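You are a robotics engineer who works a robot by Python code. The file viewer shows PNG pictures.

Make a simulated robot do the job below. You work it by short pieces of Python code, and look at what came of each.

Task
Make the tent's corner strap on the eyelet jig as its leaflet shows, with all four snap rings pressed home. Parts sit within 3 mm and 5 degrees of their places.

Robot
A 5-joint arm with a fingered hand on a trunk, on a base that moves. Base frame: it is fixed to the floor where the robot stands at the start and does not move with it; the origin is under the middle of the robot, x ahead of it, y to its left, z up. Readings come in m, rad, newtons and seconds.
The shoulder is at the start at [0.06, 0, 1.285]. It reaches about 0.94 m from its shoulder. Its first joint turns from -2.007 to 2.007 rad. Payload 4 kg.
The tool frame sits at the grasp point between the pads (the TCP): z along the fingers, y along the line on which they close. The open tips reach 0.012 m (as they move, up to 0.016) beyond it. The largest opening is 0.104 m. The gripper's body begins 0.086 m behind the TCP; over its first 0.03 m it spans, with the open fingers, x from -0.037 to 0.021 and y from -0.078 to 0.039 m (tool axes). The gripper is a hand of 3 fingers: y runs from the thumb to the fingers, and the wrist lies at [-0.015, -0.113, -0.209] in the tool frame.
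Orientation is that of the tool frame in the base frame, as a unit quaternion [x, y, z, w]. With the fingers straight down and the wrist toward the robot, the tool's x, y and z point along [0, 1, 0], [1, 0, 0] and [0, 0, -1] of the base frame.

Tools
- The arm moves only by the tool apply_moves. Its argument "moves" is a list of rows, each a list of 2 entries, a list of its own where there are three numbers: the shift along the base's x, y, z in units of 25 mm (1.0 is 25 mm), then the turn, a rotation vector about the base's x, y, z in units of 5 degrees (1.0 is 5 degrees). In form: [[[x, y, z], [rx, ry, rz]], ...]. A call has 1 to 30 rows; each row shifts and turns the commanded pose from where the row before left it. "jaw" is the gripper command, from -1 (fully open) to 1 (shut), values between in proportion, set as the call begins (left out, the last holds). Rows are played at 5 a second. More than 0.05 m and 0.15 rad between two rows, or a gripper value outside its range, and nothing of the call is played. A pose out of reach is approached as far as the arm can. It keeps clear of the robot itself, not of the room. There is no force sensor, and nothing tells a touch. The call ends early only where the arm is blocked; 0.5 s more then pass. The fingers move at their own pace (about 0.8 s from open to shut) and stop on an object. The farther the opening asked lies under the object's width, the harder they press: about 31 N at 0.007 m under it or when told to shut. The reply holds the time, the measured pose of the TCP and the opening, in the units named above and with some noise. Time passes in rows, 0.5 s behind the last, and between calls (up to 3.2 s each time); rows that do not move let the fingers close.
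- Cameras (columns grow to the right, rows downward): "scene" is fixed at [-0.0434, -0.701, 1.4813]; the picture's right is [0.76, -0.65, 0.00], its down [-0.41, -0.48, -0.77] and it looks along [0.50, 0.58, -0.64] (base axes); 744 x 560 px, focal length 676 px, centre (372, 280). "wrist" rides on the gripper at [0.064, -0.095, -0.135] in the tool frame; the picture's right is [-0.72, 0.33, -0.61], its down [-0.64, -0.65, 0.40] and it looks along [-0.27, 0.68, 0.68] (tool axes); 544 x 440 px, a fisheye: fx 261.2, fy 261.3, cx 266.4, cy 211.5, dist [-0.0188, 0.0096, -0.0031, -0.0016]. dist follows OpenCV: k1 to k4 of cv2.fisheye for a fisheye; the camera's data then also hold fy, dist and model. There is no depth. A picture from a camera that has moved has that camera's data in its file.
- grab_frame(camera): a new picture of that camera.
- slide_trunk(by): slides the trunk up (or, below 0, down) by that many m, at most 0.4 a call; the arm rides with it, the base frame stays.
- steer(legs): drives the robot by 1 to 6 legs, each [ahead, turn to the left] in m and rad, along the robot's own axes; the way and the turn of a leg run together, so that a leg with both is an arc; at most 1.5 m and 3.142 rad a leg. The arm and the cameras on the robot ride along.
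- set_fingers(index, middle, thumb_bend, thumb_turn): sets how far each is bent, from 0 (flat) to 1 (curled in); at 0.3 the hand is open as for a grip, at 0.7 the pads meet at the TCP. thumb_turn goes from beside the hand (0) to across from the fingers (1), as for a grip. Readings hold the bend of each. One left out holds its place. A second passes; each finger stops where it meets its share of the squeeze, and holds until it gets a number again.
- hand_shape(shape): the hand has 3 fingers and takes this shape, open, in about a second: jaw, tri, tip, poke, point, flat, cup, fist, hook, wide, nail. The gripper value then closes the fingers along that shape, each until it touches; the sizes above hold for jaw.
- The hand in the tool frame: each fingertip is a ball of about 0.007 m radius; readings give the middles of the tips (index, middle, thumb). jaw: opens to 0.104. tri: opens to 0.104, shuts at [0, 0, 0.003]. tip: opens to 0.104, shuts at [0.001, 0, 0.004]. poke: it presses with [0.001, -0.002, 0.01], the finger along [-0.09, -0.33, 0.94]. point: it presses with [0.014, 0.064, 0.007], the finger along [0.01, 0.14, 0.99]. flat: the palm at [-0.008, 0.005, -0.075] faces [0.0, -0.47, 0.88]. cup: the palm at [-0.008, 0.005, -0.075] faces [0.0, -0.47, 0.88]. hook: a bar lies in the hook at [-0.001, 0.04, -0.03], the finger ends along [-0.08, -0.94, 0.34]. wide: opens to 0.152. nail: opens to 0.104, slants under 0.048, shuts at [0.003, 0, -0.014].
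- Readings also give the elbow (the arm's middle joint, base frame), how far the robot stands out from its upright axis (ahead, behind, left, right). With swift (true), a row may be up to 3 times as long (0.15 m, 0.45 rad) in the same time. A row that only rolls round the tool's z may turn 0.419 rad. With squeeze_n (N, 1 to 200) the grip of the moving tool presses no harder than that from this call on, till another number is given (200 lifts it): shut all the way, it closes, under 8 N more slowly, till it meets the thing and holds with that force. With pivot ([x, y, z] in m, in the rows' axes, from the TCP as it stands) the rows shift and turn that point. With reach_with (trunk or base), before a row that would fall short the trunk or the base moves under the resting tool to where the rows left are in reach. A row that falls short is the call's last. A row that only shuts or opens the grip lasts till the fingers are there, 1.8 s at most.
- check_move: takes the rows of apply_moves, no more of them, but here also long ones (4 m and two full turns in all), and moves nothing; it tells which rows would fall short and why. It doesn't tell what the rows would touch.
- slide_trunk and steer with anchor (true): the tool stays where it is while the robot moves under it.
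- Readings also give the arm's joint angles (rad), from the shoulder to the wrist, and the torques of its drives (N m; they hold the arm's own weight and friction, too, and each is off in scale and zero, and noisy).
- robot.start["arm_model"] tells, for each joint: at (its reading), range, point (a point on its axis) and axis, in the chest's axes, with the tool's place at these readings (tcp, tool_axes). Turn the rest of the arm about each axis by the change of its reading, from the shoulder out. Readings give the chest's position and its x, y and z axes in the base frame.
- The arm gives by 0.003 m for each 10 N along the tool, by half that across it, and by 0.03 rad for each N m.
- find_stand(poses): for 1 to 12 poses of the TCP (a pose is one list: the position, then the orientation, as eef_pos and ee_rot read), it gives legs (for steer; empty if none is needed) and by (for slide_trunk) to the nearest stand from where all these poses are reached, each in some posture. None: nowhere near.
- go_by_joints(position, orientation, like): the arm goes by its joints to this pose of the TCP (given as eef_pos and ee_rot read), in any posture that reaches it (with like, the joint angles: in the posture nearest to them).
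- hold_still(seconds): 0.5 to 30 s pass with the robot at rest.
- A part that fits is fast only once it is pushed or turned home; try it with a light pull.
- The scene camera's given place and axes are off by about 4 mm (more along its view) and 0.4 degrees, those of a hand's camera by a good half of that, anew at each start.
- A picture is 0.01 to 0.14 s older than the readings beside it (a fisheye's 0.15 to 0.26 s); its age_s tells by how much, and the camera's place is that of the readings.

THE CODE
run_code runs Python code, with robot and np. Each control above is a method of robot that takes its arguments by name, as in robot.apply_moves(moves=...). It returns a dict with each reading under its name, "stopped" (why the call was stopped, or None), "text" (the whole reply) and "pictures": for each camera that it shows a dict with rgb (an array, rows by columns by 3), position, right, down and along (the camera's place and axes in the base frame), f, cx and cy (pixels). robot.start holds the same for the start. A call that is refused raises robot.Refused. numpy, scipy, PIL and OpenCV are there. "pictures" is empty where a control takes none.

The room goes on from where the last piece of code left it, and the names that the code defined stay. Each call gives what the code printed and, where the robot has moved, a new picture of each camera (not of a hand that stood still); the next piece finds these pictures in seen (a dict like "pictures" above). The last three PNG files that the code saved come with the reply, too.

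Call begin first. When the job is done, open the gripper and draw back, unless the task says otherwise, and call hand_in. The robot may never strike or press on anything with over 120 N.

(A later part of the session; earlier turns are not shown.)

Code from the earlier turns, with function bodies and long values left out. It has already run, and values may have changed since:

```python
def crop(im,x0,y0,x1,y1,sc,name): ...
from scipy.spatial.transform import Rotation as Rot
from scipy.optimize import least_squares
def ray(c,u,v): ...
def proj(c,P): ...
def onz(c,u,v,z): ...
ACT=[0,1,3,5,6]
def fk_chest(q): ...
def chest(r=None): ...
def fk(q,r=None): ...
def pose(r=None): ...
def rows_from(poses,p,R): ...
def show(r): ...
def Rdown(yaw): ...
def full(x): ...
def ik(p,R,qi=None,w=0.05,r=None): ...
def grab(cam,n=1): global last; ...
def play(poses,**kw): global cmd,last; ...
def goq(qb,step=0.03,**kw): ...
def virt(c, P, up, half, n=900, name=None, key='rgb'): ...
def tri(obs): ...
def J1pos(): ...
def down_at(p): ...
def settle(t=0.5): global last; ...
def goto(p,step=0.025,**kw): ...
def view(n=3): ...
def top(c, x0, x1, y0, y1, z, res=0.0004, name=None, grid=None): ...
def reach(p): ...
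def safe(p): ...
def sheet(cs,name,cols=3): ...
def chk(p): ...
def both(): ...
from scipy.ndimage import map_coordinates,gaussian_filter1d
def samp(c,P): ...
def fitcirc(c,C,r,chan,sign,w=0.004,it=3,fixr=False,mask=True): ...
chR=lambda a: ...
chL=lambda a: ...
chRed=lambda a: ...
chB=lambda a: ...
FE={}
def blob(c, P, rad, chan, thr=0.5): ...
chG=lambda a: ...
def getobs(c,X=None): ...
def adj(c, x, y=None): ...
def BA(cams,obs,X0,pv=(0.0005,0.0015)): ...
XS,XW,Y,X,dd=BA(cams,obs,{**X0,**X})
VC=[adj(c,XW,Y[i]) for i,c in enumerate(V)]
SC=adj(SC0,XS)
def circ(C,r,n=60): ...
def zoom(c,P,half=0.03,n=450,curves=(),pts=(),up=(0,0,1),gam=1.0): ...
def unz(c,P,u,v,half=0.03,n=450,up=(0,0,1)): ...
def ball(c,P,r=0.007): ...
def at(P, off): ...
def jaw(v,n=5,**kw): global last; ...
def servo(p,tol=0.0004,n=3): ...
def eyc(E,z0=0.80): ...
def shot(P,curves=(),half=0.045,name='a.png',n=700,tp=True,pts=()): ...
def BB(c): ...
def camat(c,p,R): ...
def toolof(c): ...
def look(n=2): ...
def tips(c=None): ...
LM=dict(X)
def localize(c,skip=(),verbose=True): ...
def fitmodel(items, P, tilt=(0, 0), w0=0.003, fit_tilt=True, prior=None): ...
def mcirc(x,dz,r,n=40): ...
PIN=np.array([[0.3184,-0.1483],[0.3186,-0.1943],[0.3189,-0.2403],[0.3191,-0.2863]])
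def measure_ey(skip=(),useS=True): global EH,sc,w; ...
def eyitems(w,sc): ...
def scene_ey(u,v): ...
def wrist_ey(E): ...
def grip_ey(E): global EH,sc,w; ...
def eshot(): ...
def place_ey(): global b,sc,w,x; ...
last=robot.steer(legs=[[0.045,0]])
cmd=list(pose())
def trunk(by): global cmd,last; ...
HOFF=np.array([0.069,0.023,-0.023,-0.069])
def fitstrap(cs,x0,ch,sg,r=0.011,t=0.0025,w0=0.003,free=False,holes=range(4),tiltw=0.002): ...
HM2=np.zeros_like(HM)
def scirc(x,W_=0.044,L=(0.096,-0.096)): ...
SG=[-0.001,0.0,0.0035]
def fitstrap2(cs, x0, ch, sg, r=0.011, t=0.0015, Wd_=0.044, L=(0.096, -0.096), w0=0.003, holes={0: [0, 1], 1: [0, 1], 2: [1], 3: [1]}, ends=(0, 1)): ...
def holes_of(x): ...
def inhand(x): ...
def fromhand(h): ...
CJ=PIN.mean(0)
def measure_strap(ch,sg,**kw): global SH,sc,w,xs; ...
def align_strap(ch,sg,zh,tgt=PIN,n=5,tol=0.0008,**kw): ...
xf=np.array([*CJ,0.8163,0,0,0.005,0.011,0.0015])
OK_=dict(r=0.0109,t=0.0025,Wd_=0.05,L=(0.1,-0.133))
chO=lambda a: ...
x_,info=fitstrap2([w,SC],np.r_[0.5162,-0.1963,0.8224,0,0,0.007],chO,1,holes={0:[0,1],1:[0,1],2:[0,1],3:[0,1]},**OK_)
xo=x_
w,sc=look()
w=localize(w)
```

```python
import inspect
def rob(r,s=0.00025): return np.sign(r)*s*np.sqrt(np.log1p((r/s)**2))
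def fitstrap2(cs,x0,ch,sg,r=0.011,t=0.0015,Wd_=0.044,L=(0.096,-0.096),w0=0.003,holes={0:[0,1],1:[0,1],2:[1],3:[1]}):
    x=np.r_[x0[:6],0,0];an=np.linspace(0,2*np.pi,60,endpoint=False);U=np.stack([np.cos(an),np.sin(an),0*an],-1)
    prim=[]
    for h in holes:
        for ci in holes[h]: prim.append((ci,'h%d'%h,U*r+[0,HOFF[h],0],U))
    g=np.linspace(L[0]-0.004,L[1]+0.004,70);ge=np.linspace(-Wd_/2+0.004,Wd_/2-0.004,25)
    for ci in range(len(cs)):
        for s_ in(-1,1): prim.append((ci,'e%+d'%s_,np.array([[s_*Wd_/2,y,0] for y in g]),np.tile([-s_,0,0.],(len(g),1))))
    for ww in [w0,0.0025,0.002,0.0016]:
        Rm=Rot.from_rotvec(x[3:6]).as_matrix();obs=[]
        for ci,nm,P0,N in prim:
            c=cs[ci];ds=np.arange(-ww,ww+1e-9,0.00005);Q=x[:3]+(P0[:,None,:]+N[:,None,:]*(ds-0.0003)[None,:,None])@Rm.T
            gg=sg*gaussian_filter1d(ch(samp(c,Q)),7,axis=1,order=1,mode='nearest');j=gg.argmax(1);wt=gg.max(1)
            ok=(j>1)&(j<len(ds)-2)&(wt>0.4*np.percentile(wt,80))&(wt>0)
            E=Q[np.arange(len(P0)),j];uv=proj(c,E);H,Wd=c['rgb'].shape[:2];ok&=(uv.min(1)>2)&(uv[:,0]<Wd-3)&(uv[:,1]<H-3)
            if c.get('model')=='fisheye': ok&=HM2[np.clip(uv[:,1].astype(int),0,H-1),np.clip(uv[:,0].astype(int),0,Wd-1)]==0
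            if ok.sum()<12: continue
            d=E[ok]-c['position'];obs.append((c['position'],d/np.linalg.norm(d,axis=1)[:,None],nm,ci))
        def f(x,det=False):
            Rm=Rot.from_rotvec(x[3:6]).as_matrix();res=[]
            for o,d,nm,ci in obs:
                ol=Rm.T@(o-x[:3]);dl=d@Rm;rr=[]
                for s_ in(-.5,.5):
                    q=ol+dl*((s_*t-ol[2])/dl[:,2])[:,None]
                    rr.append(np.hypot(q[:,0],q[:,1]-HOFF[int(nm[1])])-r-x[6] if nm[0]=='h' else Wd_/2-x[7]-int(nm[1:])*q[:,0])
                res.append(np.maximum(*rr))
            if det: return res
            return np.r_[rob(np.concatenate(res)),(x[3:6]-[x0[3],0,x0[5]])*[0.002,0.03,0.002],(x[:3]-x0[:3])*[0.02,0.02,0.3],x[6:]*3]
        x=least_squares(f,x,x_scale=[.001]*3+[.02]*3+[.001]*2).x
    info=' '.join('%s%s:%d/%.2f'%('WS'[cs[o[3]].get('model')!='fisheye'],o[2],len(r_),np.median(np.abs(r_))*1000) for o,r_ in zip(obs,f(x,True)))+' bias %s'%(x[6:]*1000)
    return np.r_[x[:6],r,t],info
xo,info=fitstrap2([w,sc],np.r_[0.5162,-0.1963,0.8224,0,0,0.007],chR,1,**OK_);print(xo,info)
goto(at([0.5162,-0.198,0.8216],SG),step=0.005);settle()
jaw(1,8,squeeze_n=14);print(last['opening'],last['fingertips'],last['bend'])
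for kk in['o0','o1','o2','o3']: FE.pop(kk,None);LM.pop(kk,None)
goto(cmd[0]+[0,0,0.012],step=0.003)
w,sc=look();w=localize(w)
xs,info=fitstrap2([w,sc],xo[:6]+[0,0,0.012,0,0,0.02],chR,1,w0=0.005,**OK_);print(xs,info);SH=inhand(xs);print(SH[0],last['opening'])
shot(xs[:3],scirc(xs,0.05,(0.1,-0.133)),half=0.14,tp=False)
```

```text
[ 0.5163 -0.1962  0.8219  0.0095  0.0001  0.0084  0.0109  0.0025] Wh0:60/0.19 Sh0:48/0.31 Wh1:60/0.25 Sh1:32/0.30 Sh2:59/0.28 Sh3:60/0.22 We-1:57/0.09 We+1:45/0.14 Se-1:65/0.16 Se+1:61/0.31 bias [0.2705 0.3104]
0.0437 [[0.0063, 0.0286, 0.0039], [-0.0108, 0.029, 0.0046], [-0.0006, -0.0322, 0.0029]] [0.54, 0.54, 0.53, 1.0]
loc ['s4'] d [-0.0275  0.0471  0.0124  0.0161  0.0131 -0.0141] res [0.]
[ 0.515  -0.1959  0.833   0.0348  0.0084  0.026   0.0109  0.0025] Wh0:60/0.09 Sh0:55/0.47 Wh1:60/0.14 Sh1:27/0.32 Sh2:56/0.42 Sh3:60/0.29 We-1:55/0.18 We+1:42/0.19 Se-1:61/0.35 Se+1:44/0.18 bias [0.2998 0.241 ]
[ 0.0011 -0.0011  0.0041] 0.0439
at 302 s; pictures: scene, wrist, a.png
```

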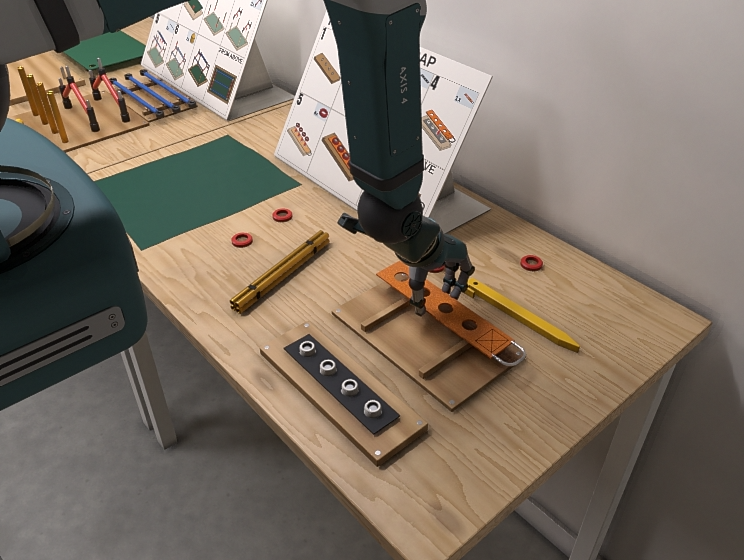

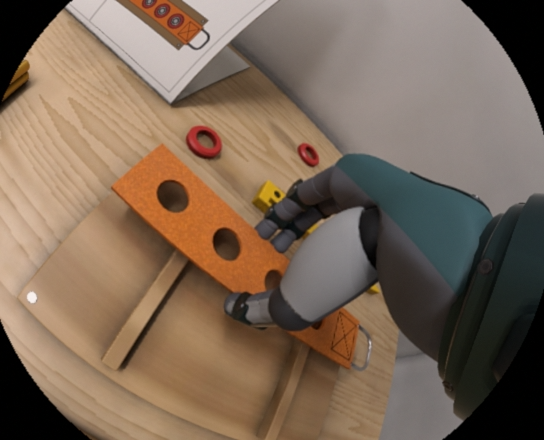

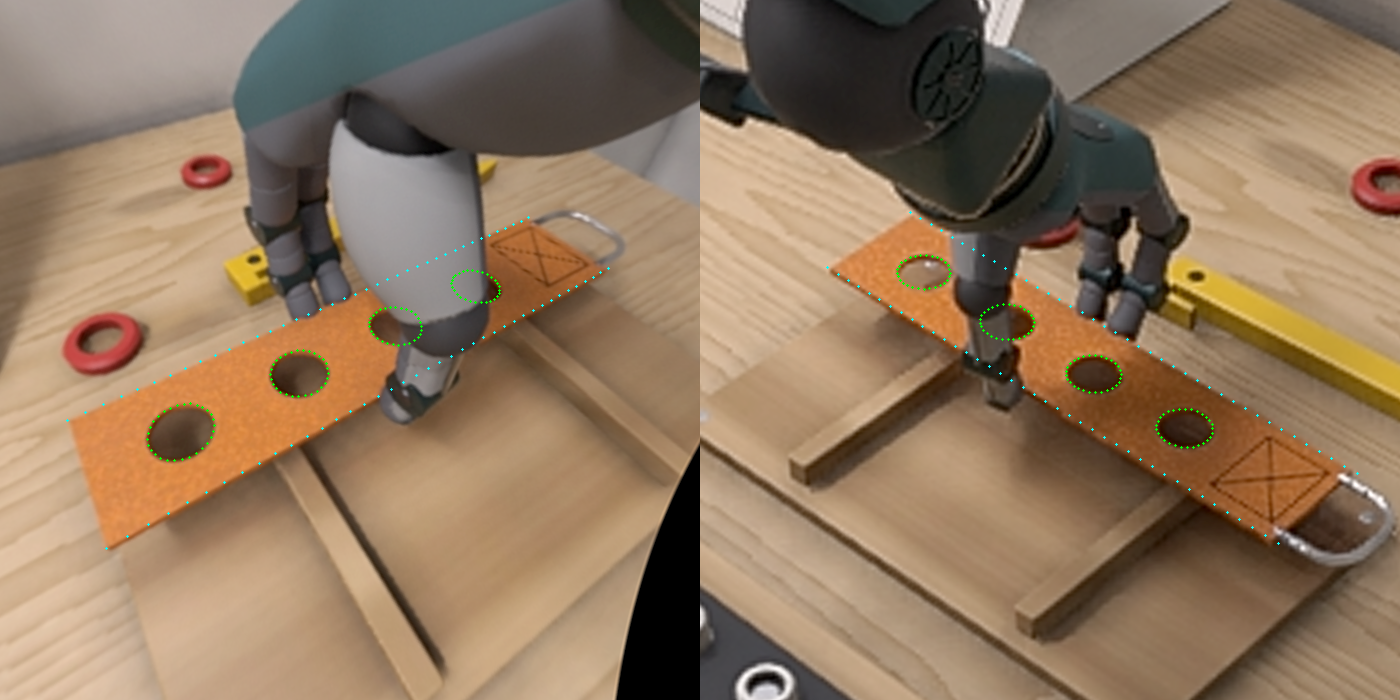

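```python
EP=np.array([[0.3187,-0.1485],[0.3188,-0.1945],[0.3189,-0.2405],[0.3187,-0.2864]])
goto(cmd[0]+[0,0,0.025],step=0.005)
goto(at([*CJ,0.858],SH[0]),step=0.012);goto(at([*CJ,0.843],SH[0]),step=0.005)
measure_strap(chR,1,**OK_)
```

```text
loc ['s0', 's2', 's3', 's4'] d [ 0.0799 -1.2755  1.2214  0.4594 -0.2987 -2.3575] res [0.16 0.   0.15 0.05]
[ 0.3181 -0.2188  0.8447  0.0101 -0.0034 -0.0056  0.0109  0.0025] Wh0:60/0.13 Sh0:13/0.55 Wh1:60/0.12 Sh1:47/0.37 Sh2:56/0.42 Sh3:60/0.23 We-1:38/0.20 We+1:42/0.27 Se-1:58/0.43 Se+1:47/0.25 bias [0.1855 0.2375]
err [[0.1, -1.5], [-0.4, -1.5], [-0.9, -1.5], [-1.4, -1.5]] z [0.8454 0.8449 0.8444 0.844 ] hand [ 0.0009 -0.0018  0.0036] 0.0434
at 309 s; pictures: scene, wrist, a.png
```

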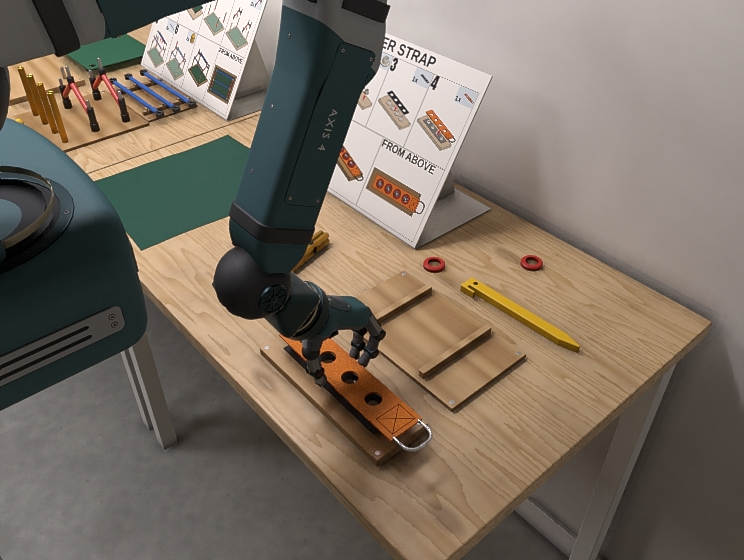

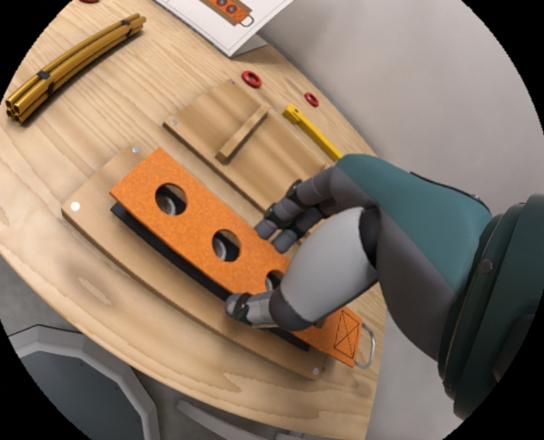

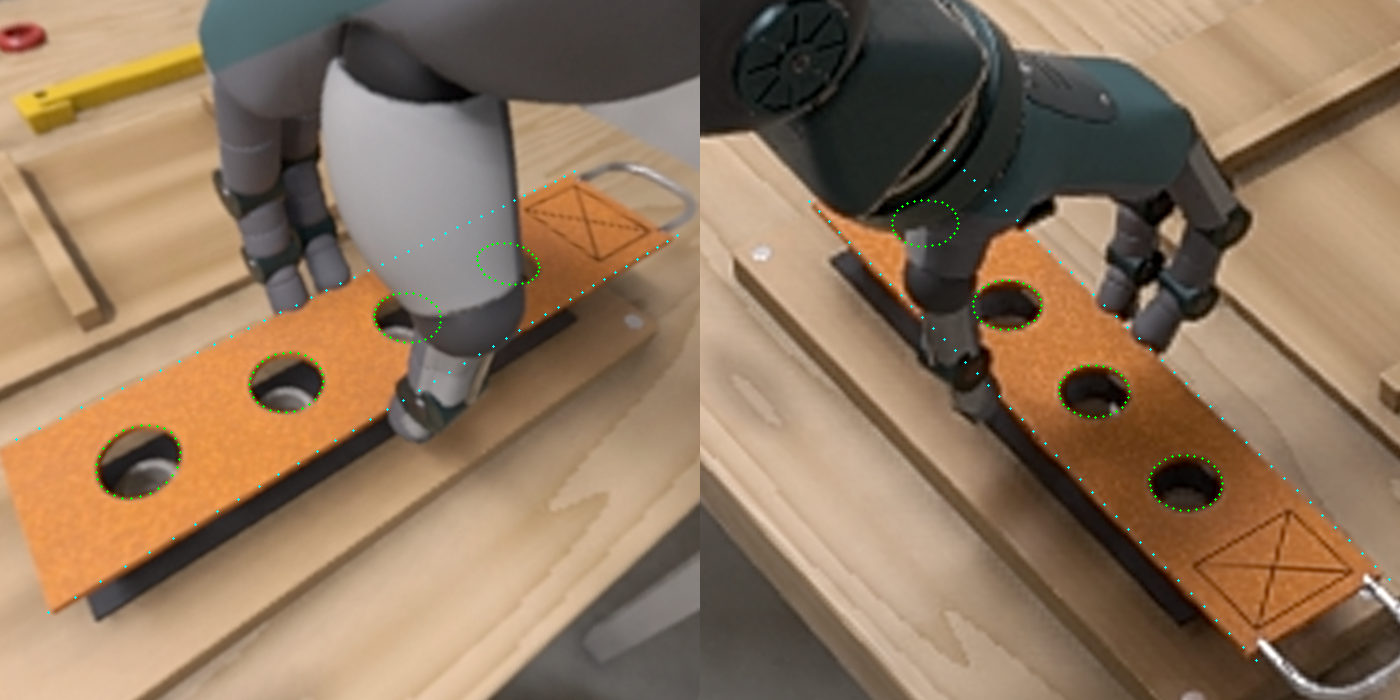

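```python
if align_strap(chR,1,0.834,tgt=EP,tol=0.0008,**OK_):
    goto(cmd[0]+[0,0,-0.008],step=0.002);measure_strap(chR,1,**OK_);show(last)
```

```text
loc ['s0', 's2', 's3', 's4'] d [-0.4123 -1.2404  0.5493  1.2694 -0.5527 -4.8342] res [0.12 0.04 0.18 0.16]
[ 0.3183 -0.2172  0.8338  0.0391 -0.0071 -0.0034  0.0109  0.0025] Wh0:60/0.14 Sh0:23/1.14 Wh1:60/0.17 Sh1:46/0.19 Sh2:60/0.33 Sh3:60/0.25 We-1:47/0.09 We+1:42/0.13 Se-1:51/0.30 Se+1:55/0.14 bias [0.2969 0.157 ]
err [[0.2, -0.0], [-0.2, 0.0], [-0.6, 0.1], [-1.0, 0.1]] z [0.8365 0.8347 0.8329 0.8311] hand [ 0.0012 -0.0017  0.0039] 0.0441
loc ['s0', 's2', 's3', 's4'] d [ 0.4157 -0.9385  0.7799  0.9154 -0.4696 -3.1854] res [0.12 0.04 0.16 0.12]
[ 0.319  -0.2164  0.8264  0.0586 -0.0086 -0.0147  0.0109  0.0025] Wh0:60/0.16 Sh0:25/0.94 Wh1:60/0.25 Sh1:46/0.34 Sh2:59/0.38 Sh3:57/0.30 We-1:44/0.17 We+1:42/0.14 Se-1:49/0.39 Se+1:54/0.20 bias [0.5103 0.273 ]
err [[1.6, 0.8], [0.8, 0.9], [-0.2, 1.0], [-1.1, 1.1]] z [0.8305 0.8278 0.8251 0.8224] hand [ 0.0018 -0.0018  0.0035] 0.044
t 312.8 stop None pos [0.3208, -0.2189, 0.8307] rot [0.709, 0.705, 0.0, 0.001] open 0.044 q [0.003, 1.312, 0.0, 2.299, 0.0, -1.117, 0.0] tq [0.45, -15.12, 0.2, 1.83, -0.13, -0.78, 0.06] chest [-0.0635, -0.2307, 1.3218]
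at 313 s; pictures: scene, wrist, a.png
```

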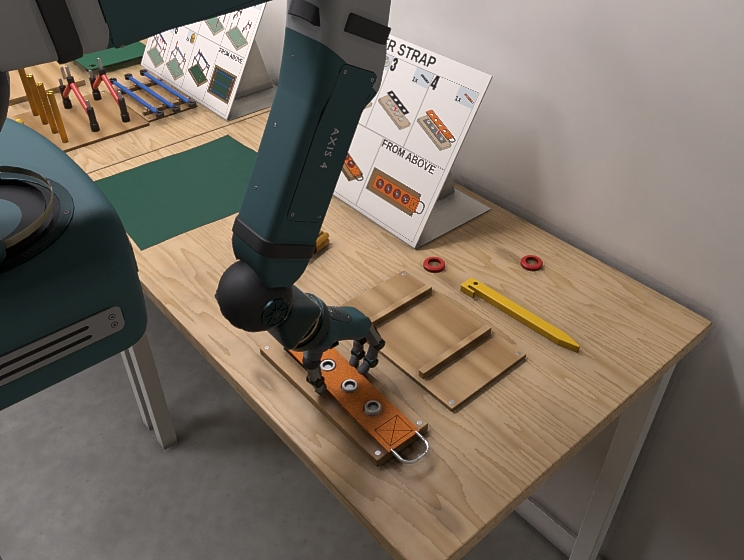

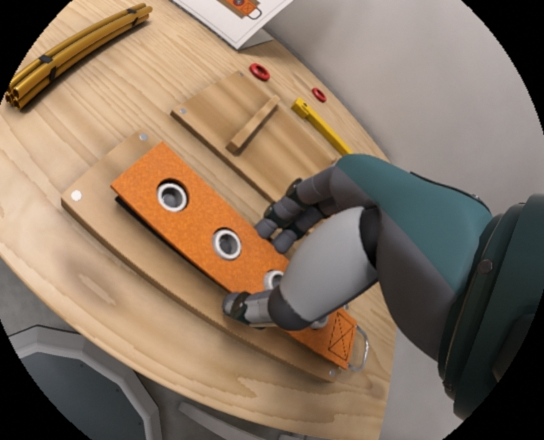

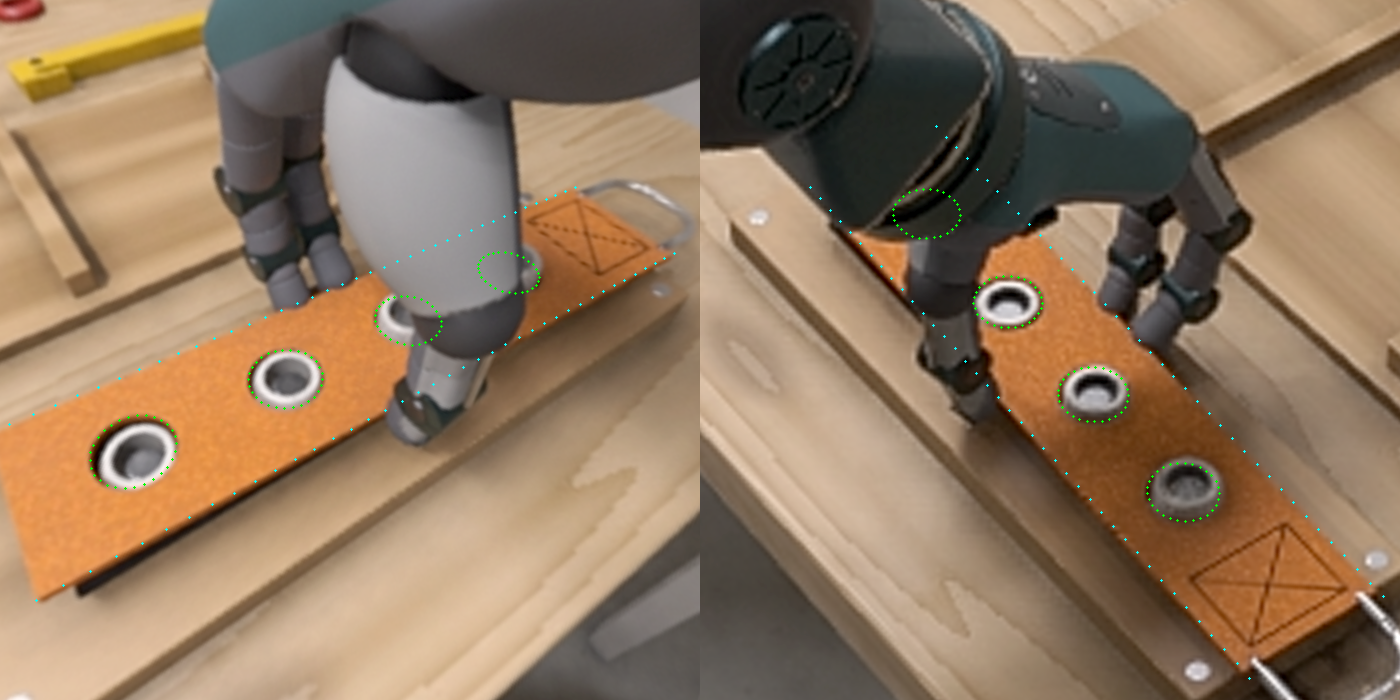

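```python
goto(cmd[0]+[-0.0012,-0.0006,0]);settle();goto(cmd[0]+[0,0,-0.002]);measure_strap(chR,1,**OK_);show(last)
```

```text
loc ['s0', 's2', 's3', 's4'] d [ 0.3779 -0.6494  0.6336  1.0102 -0.525  -1.8285] res [0.15 0.06 0.2  0.11]
[ 0.318  -0.2173  0.8242  0.0386 -0.0013 -0.0059  0.0109  0.0025] Wh0:60/0.19 Sh0:24/0.74 Wh1:53/0.18 Sh1:46/0.47 Sh2:55/0.45 Sh3:46/0.21 We-1:52/0.20 We+1:42/0.22 Se-1:49/0.22 Se+1:54/0.15 bias [0.5817 0.3427]
err [[-0.0, -0.0], [-0.5, 0.0], [-1.0, 0.1], [-1.5, 0.1]] z [0.8269 0.8251 0.8233 0.8216] hand [ 0.0012 -0.0017  0.0035] 0.0436
t 315.2 stop None pos [0.3195, -0.2189, 0.8286] rot [0.709, 0.705, 0.0, 0.001] open 0.0436 q [0.005, 1.321, 0.0, 2.295, 0.0, -1.122, 0.0] tq [0.08, -14.47, 0.4, 2.53, -0.1, -0.66, 0.12] chest [-0.0635, -0.2307, 1.3218]
at 315 s; pictures: scene, wrist, a.png
```

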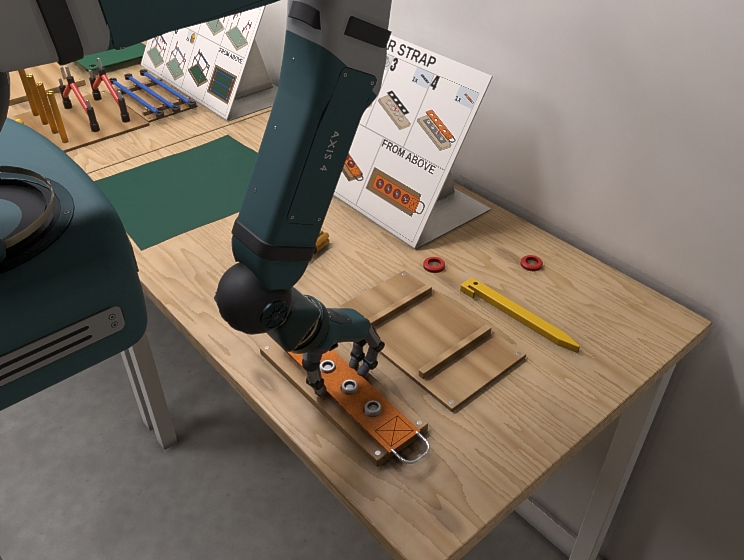

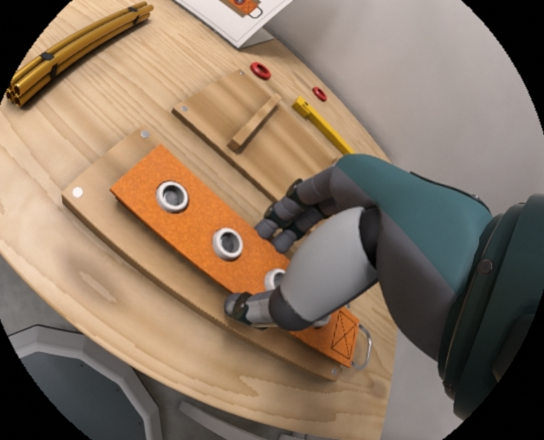

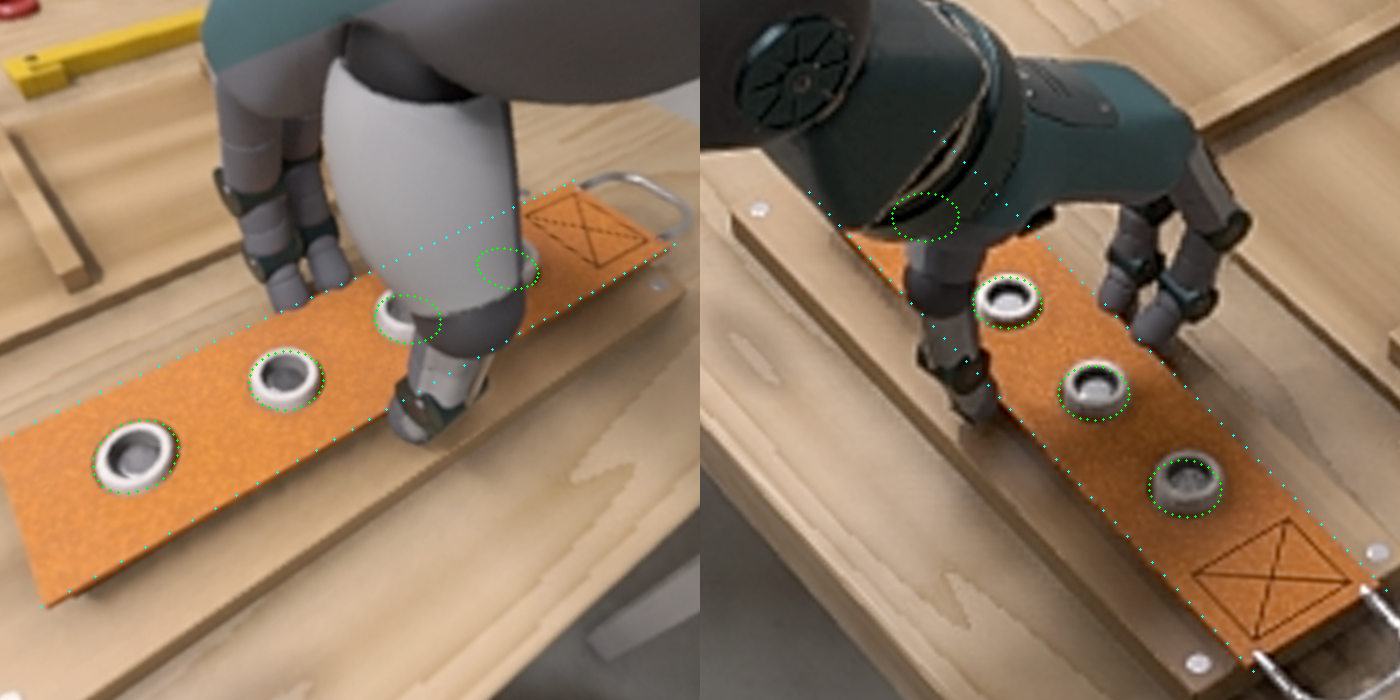

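```python
goto(cmd[0]+[0.0004,0,-0.002]);settle();show(last)
jaw(-0.25,6);goto(cmd[0]+[0,0,0.045],step=0.008)
goto([0.39,-0.29,0.885]);w,sc=look(4);w=localize(w)
xf=np.array([*CJ,0.8203,0,0,0.003,0.0109,0.0025])
x_,info=fitstrap2([w,sc],xf,chR,1,holes={},**OK_);print(x_,info,holes_of(x_))
for P in PIN:
    x,info=fitmodel(eyitems(w,sc)[:2],[*P,0.8293],w0=0.002,fit_tilt=False);print(x[:3],(x[:2]-P)*1000,info)
shot(xf[:3]+[0,-0.02,0],scirc(xf,0.05,(0.1,-0.133)),half=0.13,tp=False)
```

```text
t 316.2 stop None pos [0.3202, -0.2183, 0.8259] rot [0.709, 0.705, 0.0, 0.001] open 0.0436 q [0.003, 1.326, 0.0, 2.29, 0.0, -1.122, 0.0] tq [0.01, -14.69, 0.58, 2.52, -0.15, -0.69, 0.11] chest [-0.0635, -0.2307, 1.3218]
loc ['s2', 's4', 's5'] d [-0.6779  0.5713  0.9898  2.7882  1.0389 -2.1406] res [0.08 0.1  0.13]
[ 0.3179 -0.2193  0.8218  0.0061  0.0334 -0.0086  0.0109  0.0025] We-1:62/0.06 We+1:70/0.07 Se-1:69/0.10 Se+1:69/0.09 bias [0.     0.0277] [[ 0.3185 -0.1503  0.8222]
 [ 0.3181 -0.1963  0.8219]
 [ 0.3177 -0.2423  0.8217]
 [ 0.3173 -0.2883  0.8214]]
[ 0.3183 -0.1486  0.8296] [-0.0929 -0.2656] [(72, np.float64(-0.0), np.float64(0.05)), (53, np.float64(-0.0), np.float64(0.11))]
[ 0.3184 -0.1944  0.8294] [-0.2278 -0.0529] [(72, np.float64(-0.05), np.float64(0.1)), (53, np.float64(0.01), np.float64(0.2))]
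[ 0.3185 -0.2405  0.8293] [-0.3851 -0.1982] [(72, np.float64(-0.0), np.float64(0.05)), (56, np.float64(0.09), np.float64(0.1))]
[ 0.3184 -0.2867  0.8291] [-0.7018 -0.4181] [(66, np.float64(-0.01), np.float64(0.1)), (52, np.float64(-0.05), np.float64(0.16))]
at 322 s; pictures: scene, wrist, a.png
```

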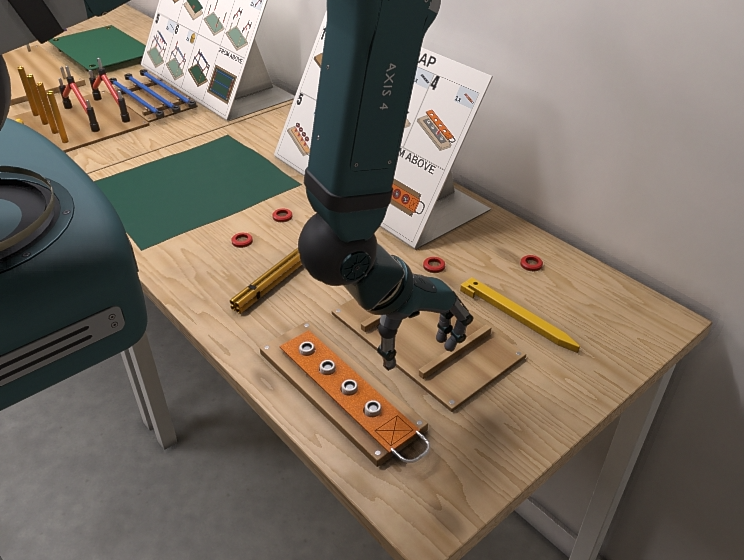

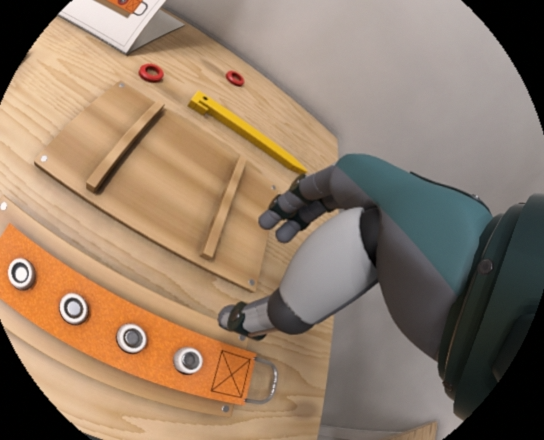

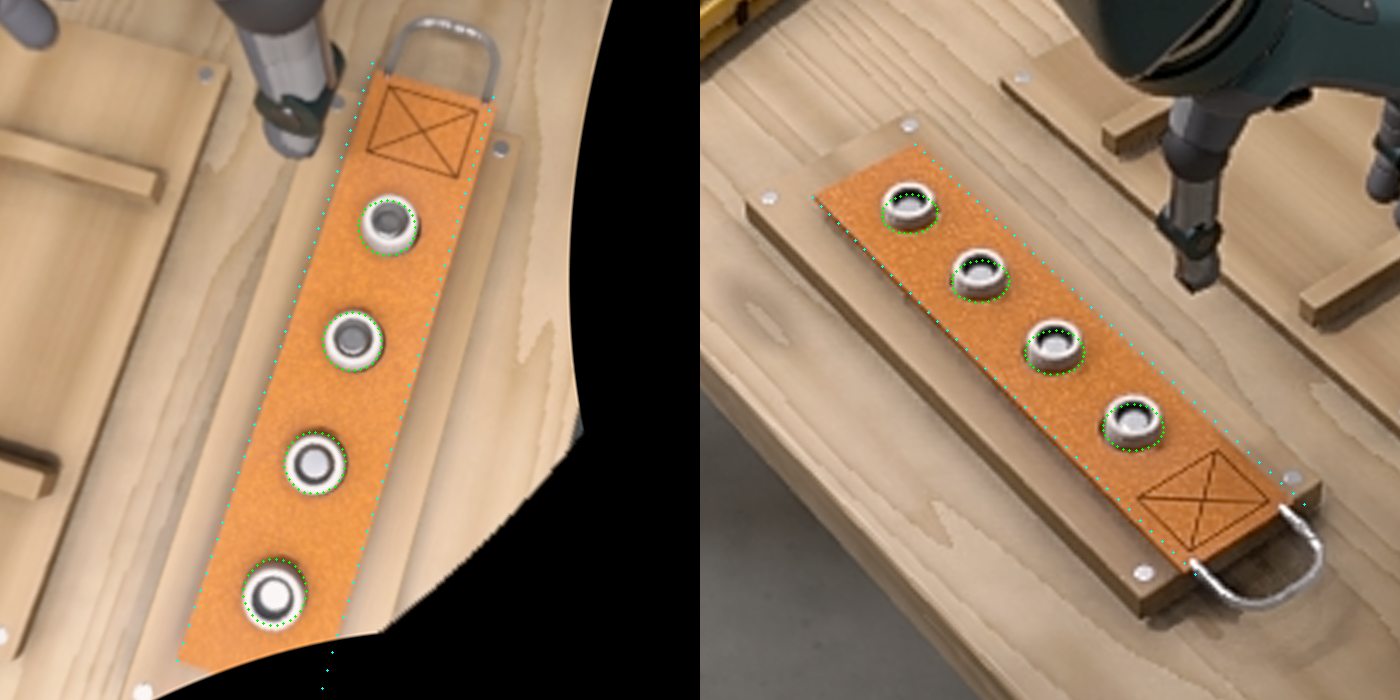

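```python
EP=np.array([[0.3183,-0.1486],[0.3184,-0.1944],[0.3185,-0.2405],[0.3184,-0.2867]])
chRing=lambda a:(a[...,0]-1.0*a[...,1]*1.45)
RD=np.array([0.0108,0.018,0.007])
def fitring(cs,x0,w0=0.003,free=False,zw=0.02,tw=0.003,use=('in','out'),ch=None,D=None):
    # x: centre of the ring's body, tilt
    ch=ch or chRing;D0=RD if D is None else D
    x=np.r_[x0[:5],D0];an=np.linspace(0,2*np.pi,72,endpoint=False);U=np.stack([np.cos(an),np.sin(an),0*an],-1)
    def dist(o,d,x,nm):
        Rm=Rot.from_rotvec([x[3],x[4],0]).as_matrix();ol=Rm.T@(o-x[:3]);dl=d@Rm;h=x[7]/2-(0.0004 if nm=='in' else 0.0012)
        zs=np.linspace(-h,h,2 if nm=='in' else 7);rr=np.array([np.linalg.norm((ol+dl*((z-ol[2])/dl[...,2])[...,None])[...,:2],axis=-1) for z in zs])
        return rr.max(0)-x[5] if nm=='in' else rr.min(0)-x[6]
    for ww in [w0,0.0025,0.002,0.0015]:
        Rm=Rot.from_rotvec([x[3],x[4],0]).as_matrix();obs=[]
        for ci,c in enumerate(cs):
            for nm in use:
                rs=np.arange(0.001,0.028,0.0001);Q=x[:3]+(U[:,None,:]*rs[None,:,None])@Rm.T;d=Q-c['position'];d/=np.linalg.norm(d,axis=-1)[...,None]
                near=np.abs(dist(c['position'],d,x,nm))<ww
                g=(1 if nm=='in' else -1)*gaussian_filter1d(ch(samp(c,Q)),3.5,axis=1,order=1,mode='nearest');g2=np.where(near,g,-1e9);j=g2.argmax(1);i_=np.arange(72);wt=g2.max(1)
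                ok=(wt>0)&(wt>0.3*np.percentile(wt,80))&near[i_,np.clip(j-1,0,len(rs)-1)]&near[i_,np.clip(j+1,0,len(rs)-1)]
                if ok.sum()>8: obs.append((c['position'],d[i_,j][ok],nm,ci))
        def f(x,det=False):
            res=[dist(o,d,x,nm) for o,d,nm,ci in obs]
            if det: return res
            return np.r_[rob(np.concatenate(res),0.0003),(x[3:5]-x0[3:5])*tw,(x[:3]-x0[:3])*[0.02,0.02,zw],(x[5:]-D0)*(0.02 if free else np.array([3,3,30]))]
        x=least_squares(f,x,x_scale=[.001]*3+[.02]*2+[.001]*3).x
    return x,' '.join('%s%s:%d/%.2f'%('WS'[cs[o[3]].get('model')!='fisheye'],o[2],len(r_),np.median(np.abs(r_))*1000) for o,r_ in zip(obs,f(x,True)))
def rcirc(x): return [np.vstack([mcirc(x,x[7]/2,x[5],30)]),mcirc(x,x[7]/2-0.0012,x[6],40),mcirc(x,-x[7]/2+0.0012,x[6],40)]
x3,info=fitring([SC]+VC[:5]+VC[7:],np.array([0.6037,-0.1087,0.8035,0,0]),free=True,tw=1);print(x3,info)
RP={}
for kk in('r1','r2','r3','r4'):
    x,info=fitring([SC],np.r_[*onz(SC,*proj(SC,X[kk]),x3[2]),0,0],zw=30,tw=1,D=x3[5:]);RP[kk]=x;print(kk,x,info)
sheet([zoom(c,x3[:3],0.03,450,curves=rcirc(x3)) for c in(SC,VC[1],VC[2])],'a.png',3)
```

```text
[ 0.604  -0.1088  0.8038  0.0001  0.      0.0103  0.0174  0.0084] Sin:41/0.82 Sout:60/0.65 Win:47/0.31 Wout:72/0.34 Win:38/0.28 Wout:72/0.30 Win:41/0.19 Wout:72/0.18 Win:47/0.53 Wout:71/0.31 Win:47/0.74 Wout:68/0.50 Win:42/0.32 Wout:72/0.18 Win:47/0.33 Wout:72/0.26 Win:45/0.54 Wout:71/0.35 Win:41/0.57 Wout:72/0.29 Win:41/0.35 Wout:72/0.26
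r1 [ 0.4027  0.1546  0.8038 -0.     -0.      0.0103  0.0174  0.0084] Sin:37/0.76 Sout:69/0.34
r2 [ 0.4988  0.1719  0.8038  0.     -0.      0.0103  0.0174  0.0084] Sin:24/0.66 Sout:71/0.34
r3 [ 0.6034 -0.1099  0.8038  0.     -0.      0.0103  0.0176  0.0084] Sin:32/0.71 Sout:72/0.23
r4 [ 0.7307 -0.2096  0.8038  0.     -0.      0.0105  0.0175  0.0084] Sin:55/0.41 Sout:26/0.39
at 322 s; pictures: a.png
```

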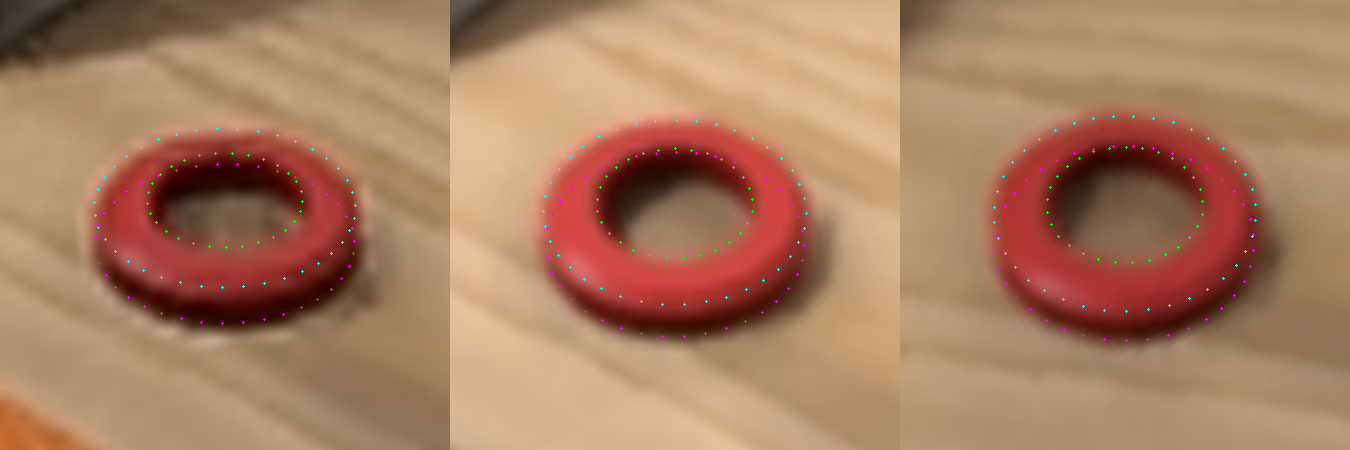

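```python
RD=np.array([0.0107,0.0178,0.0075])
def fitring(cs,x0,w0=0.003,free=False,zw=0.02,tw=0.003,use=('in','out'),ch=None,D=None):
    ch=ch or chRing;D0=RD if D is None else D
    x=np.r_[x0[:5],D0];an=np.linspace(0,2*np.pi,72,endpoint=False);U=np.stack([np.cos(an),np.sin(an),0*an],-1)
    def dist(o,d,x,nm):
        Rm=Rot.from_rotvec([x[3],x[4],0]).as_matrix();ol=Rm.T@(o-x[:3]);dl=d@Rm
        rad=lambda z:np.linalg.norm((ol+dl*((z-ol[2])/dl[...,2])[...,None])[...,:2],axis=-1)
        if nm=='in': return rad(x[7]/2-0.0003)-x[5]
        return np.min([rad(z)+dr for z,dr in((-0.001,0),(0.001,0),(0.0025,0.0007),(0.0035,0.002))],0)-x[6]
    for ww in [w0,0.0025,0.002,0.0015]:
        Rm=Rot.from_rotvec([x[3],x[4],0]).as_matrix();obs=[]
        for ci,c in enumerate(cs):
            for nm in use:
                rs=np.arange(0.001,0.028,0.0001);Q=x[:3]+(U[:,None,:]*rs[None,:,None]+[0,0,0.003 if nm=='in' else 0])@Rm.T;d=Q-c['position'];d/=np.linalg.norm(d,axis=-1)[...,None]
                near=np.abs(dist(c['position'],d,x,nm))<ww
                g=(1 if nm=='in' else -1)*gaussian_filter1d(ch(samp(c,Q)),5,axis=1,order=1,mode='nearest');g2=np.where(near,g,-1e9);j=g2.argmax(1);i_=np.arange(72);wt=g2.max(1)
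                ok=(wt>0)&(wt>0.3*np.percentile(wt,80))&near[i_,np.clip(j-1,0,len(rs)-1)]&near[i_,np.clip(j+1,0,len(rs)-1)]
                if ok.sum()>8: obs.append((c['position'],d[i_,j][ok],nm,ci))
        def f(x,det=False):
            res=[dist(o,d,x,nm) for o,d,nm,ci in obs]
            if det: return res
            return np.r_[rob(np.concatenate(res),0.0003),(x[3:5]-x0[3:5])*tw,(x[:3]-x0[:3])*[0.02,0.02,zw],(x[5:]-D0)*(0.02 if free else np.array([3,3,30]))]
        x=least_squares(f,x,x_scale=[.001]*3+[.02]*2+[.001]*3).x
    return x,' '.join('%s%s:%d/%.2f'%('WS'[cs[o[3]].get('model')!='fisheye'],o[2],len(r_),np.median(np.abs(r_))*1000) for o,r_ in zip(obs,f(x,True)))
def rcirc(x): return [mcirc(x,x[7]/2-0.0003,x[5],30),mcirc(x,0,x[6],40)]
x3,info=fitring([SC]+VC[:5]+VC[7:],np.array([0.6037,-0.1087,0.8035,0,0]),free=True,tw=1);print(x3,info)
ZR=0.8037
for kk,uv in dict(r1=(241.5,239.5),r2=(282,214.5),r3=(433.5,264),r4=(531.5,262.5)).items():
    x,info=fitring([SC],np.r_[onz(SC,*uv,0.805)[:2],ZR,0,0],zw=30,tw=1);RP[kk]=x;print(kk,x,info)
RG=[-0.002,0.0,0.004]
def hover_ring(kk):
    global w,sc,xr
    P=RP[kk][:3].copy();P[2]=0.807
    goto(at(P+[0,0,0.08],RG));jaw(0.05,3);goto(at(P+[0,0,0.016],RG),step=0.012)
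    w,sc=look();xr,info=fitring([w],RP[kk],w0=0.004,zw=30,tw=1);print(xr,info,last['opening'],last['fingertips'])
    shot(P,rcirc(xr))
hover_ring('r1')
```

```text
[ 0.6041 -0.1088  0.8035  0.0001 -0.0002  0.0088  0.0183  0.0049] Sin:64/0.66 Sout:55/0.37 Win:72/0.25 Wout:72/0.37 Win:58/0.52 Wout:72/0.36 Win:66/0.57 Wout:72/0.41 Win:45/0.40 Wout:53/0.79 Win:45/0.41 Wout:50/0.63 Win:72/0.33 Wout:72/0.48 Win:72/0.45 Wout:72/0.31 Win:61/0.58 Wout:69/0.67 Win:68/0.75 Wout:71/0.53 Win:72/0.38 Wout:72/0.30
r1 [ 0.4015  0.1518  0.8037  0.     -0.      0.0107  0.0178  0.0075] Sin:13/0.52 Sout:52/0.30
r2 [ 0.4976  0.1698  0.8037  0.     -0.      0.0106  0.0178  0.0075] Sin:24/0.80 Sout:51/0.39
r3 [ 0.602  -0.111   0.8037  0.     -0.      0.0106  0.0179  0.0075] Sin:24/0.71 Sout:54/0.28
r4 [ 0.726  -0.2121  0.8037  0.     -0.      0.0107  0.0179  0.0075] Sin:22/0.53 Sout:51/0.43
[ 0.4006  0.1553  0.8037  0.     -0.      0.0107  0.0179  0.0075] Win:56/0.10 Wout:68/0.20 0.0487 [[0.0056, 0.0315, 0.0031], [-0.0113, 0.03, 0.0038], [-0.0003, -0.0327, 0.003]]
at 330 s; pictures: scene, wrist, a.png
```

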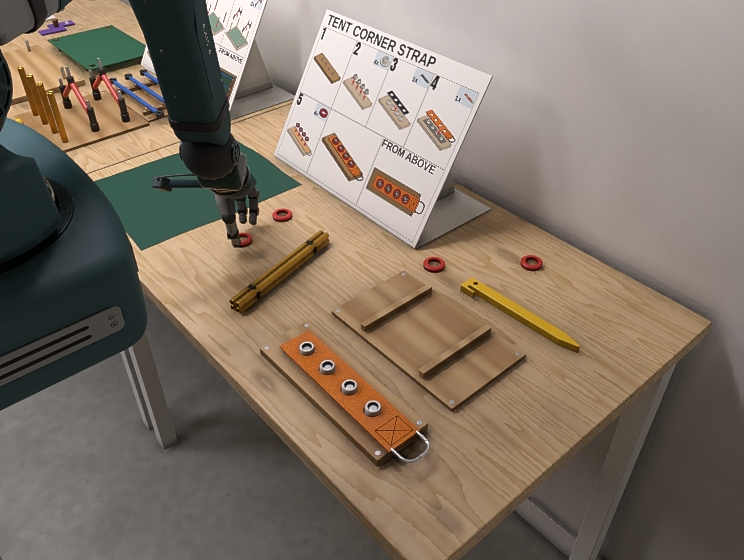

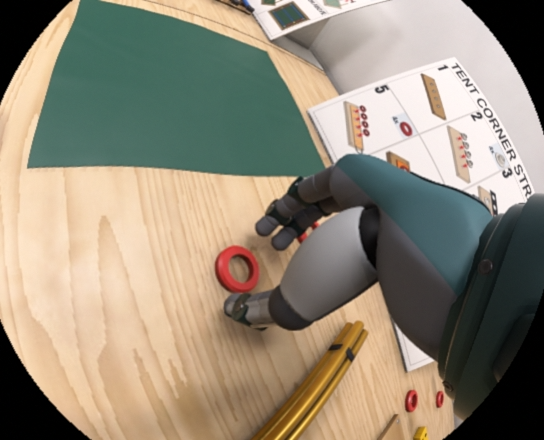

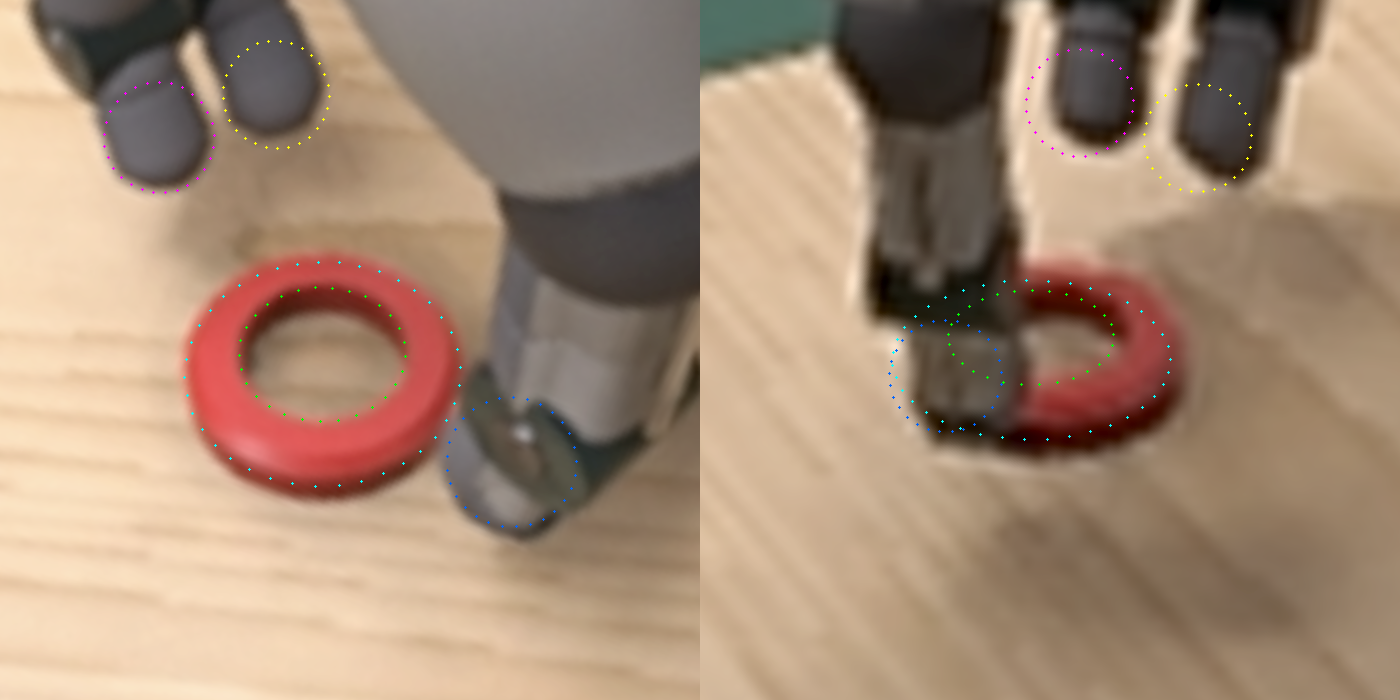

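```python
def tq(n=3):
    a=[];z=[]
    for i in range(n): settle(0.5);a.append(last['joint torques']);z.append(last['eef_pos'][2])
    return np.mean(a,0)[ACT],np.mean(z)
P=np.array([xr[0],xr[1],0.807]);pt=at(P,RG)
goto([pt[0],pt[1],0.825]);goto([pt[0],pt[1],0.815],step=0.004);print(cmd[0][2],tq(2))
t0=tq(1)[0]
for z in(0.813,0.812,0.811,0.810,0.809):
    goto([pt[0],pt[1],z]);t,zz=tq(2);print(z,t,zz)
    if t[1]-t0[1]>1.2: break
w,sc=look();shot(P,rcirc(xr))
```

```text
0.815 (array([ -0.13 , -19.62 ,  -2.34 ,  -0.775,   0.075]), np.float64(0.8153))
0.813 [  0.04  -19.65   -2.18   -0.75    0.075] 0.8139
0.812 [ -0.05  -19.615  -2.34   -0.745   0.085] 0.8129
0.811 [ -0.155 -18.5    -1.78   -0.53    0.065] 0.8122
at 339 s; pictures: scene, wrist, a.png
```

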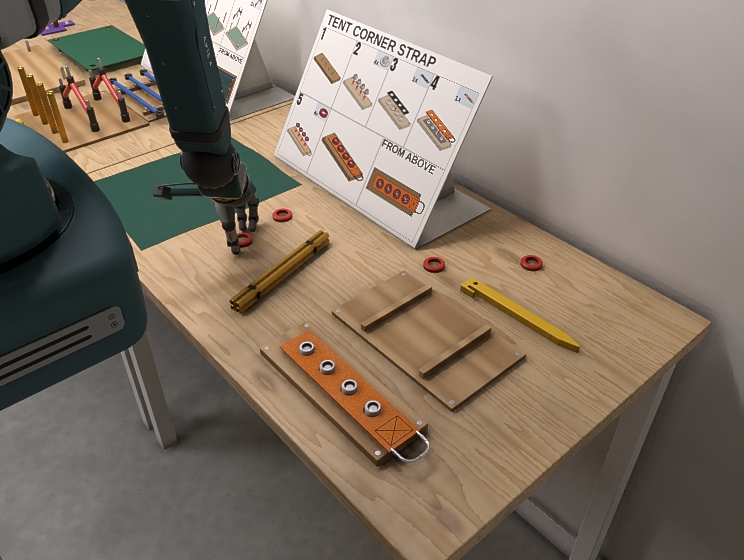

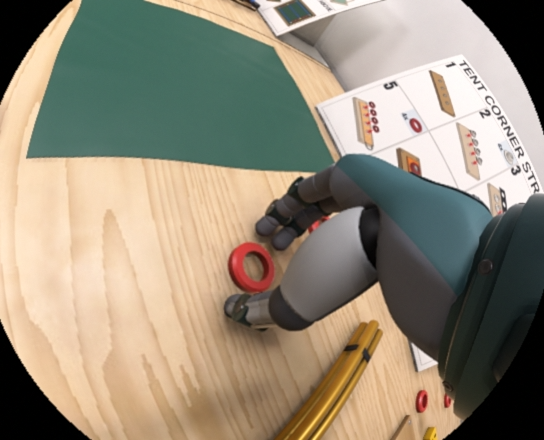

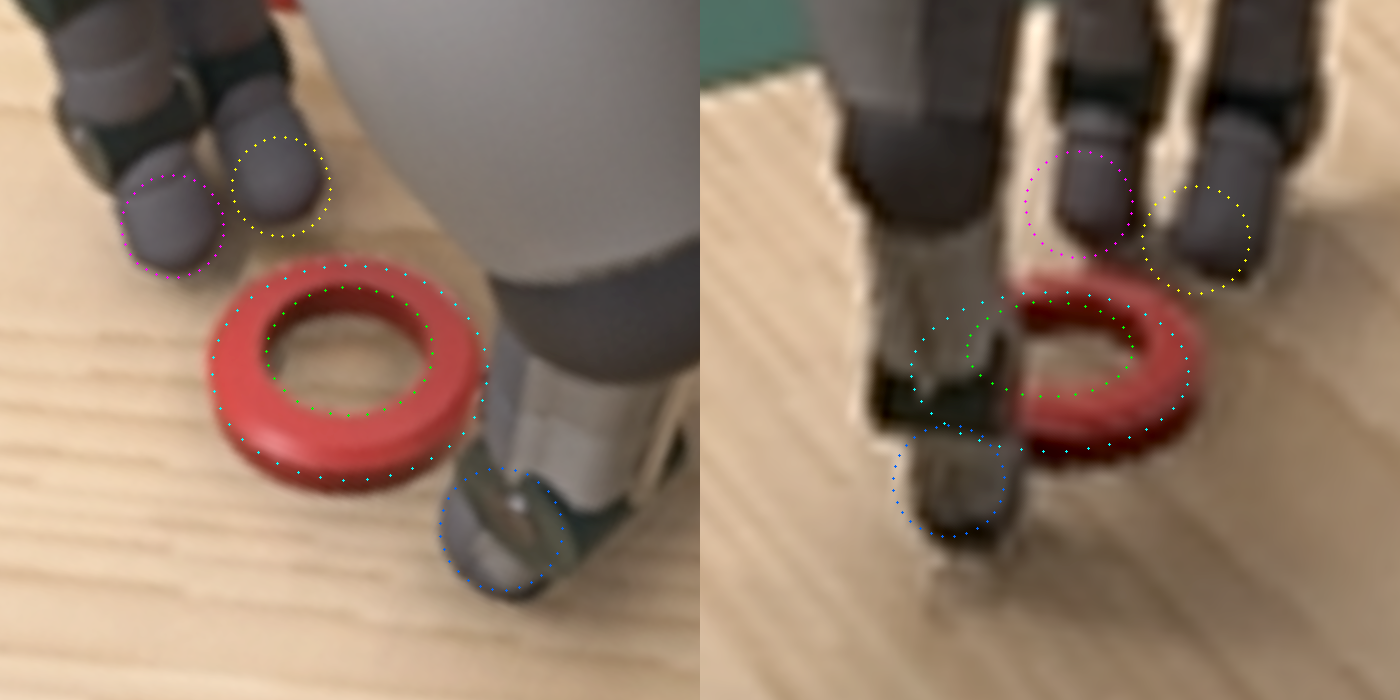

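```python
jaw(1,8,squeeze_n=6);print(last['opening'],last['fingertips'],last['bend'],last['joint torques'])
goto(cmd[0]+[0,0,0.016],step=0.004);w,sc=look();print(last['opening'],last['fingertips'],last['bend'])
x,info=fitring([w],xr[:5]+[0,0,0.015,0,0],w0=0.004,zw=30);print(x,info)
shot(P+[0,0,0.012],rcirc(x))
```

```text
0.0287 [[0.0058, 0.0191, 0.0037], [-0.0112, 0.019, 0.0032], [0.0003, -0.0251, 0.0031]] [0.61, 0.61, 0.57, 1.0] [0.24, -18.75, 0.12, -2.0, -0.09, -0.47, 0.03]
0.0271 [[0.0058, 0.0191, 0.0037], [-0.0112, 0.019, 0.0032], [-0.0009, -0.0252, 0.0022]] [0.61, 0.61, 0.58, 1.0]
[ 0.3999  0.1535  0.8187  0.0708 -0.0353  0.0106  0.0178  0.0075] Win:40/0.06 Wout:41/0.15
at 343 s; pictures: scene, wrist, a.png
```

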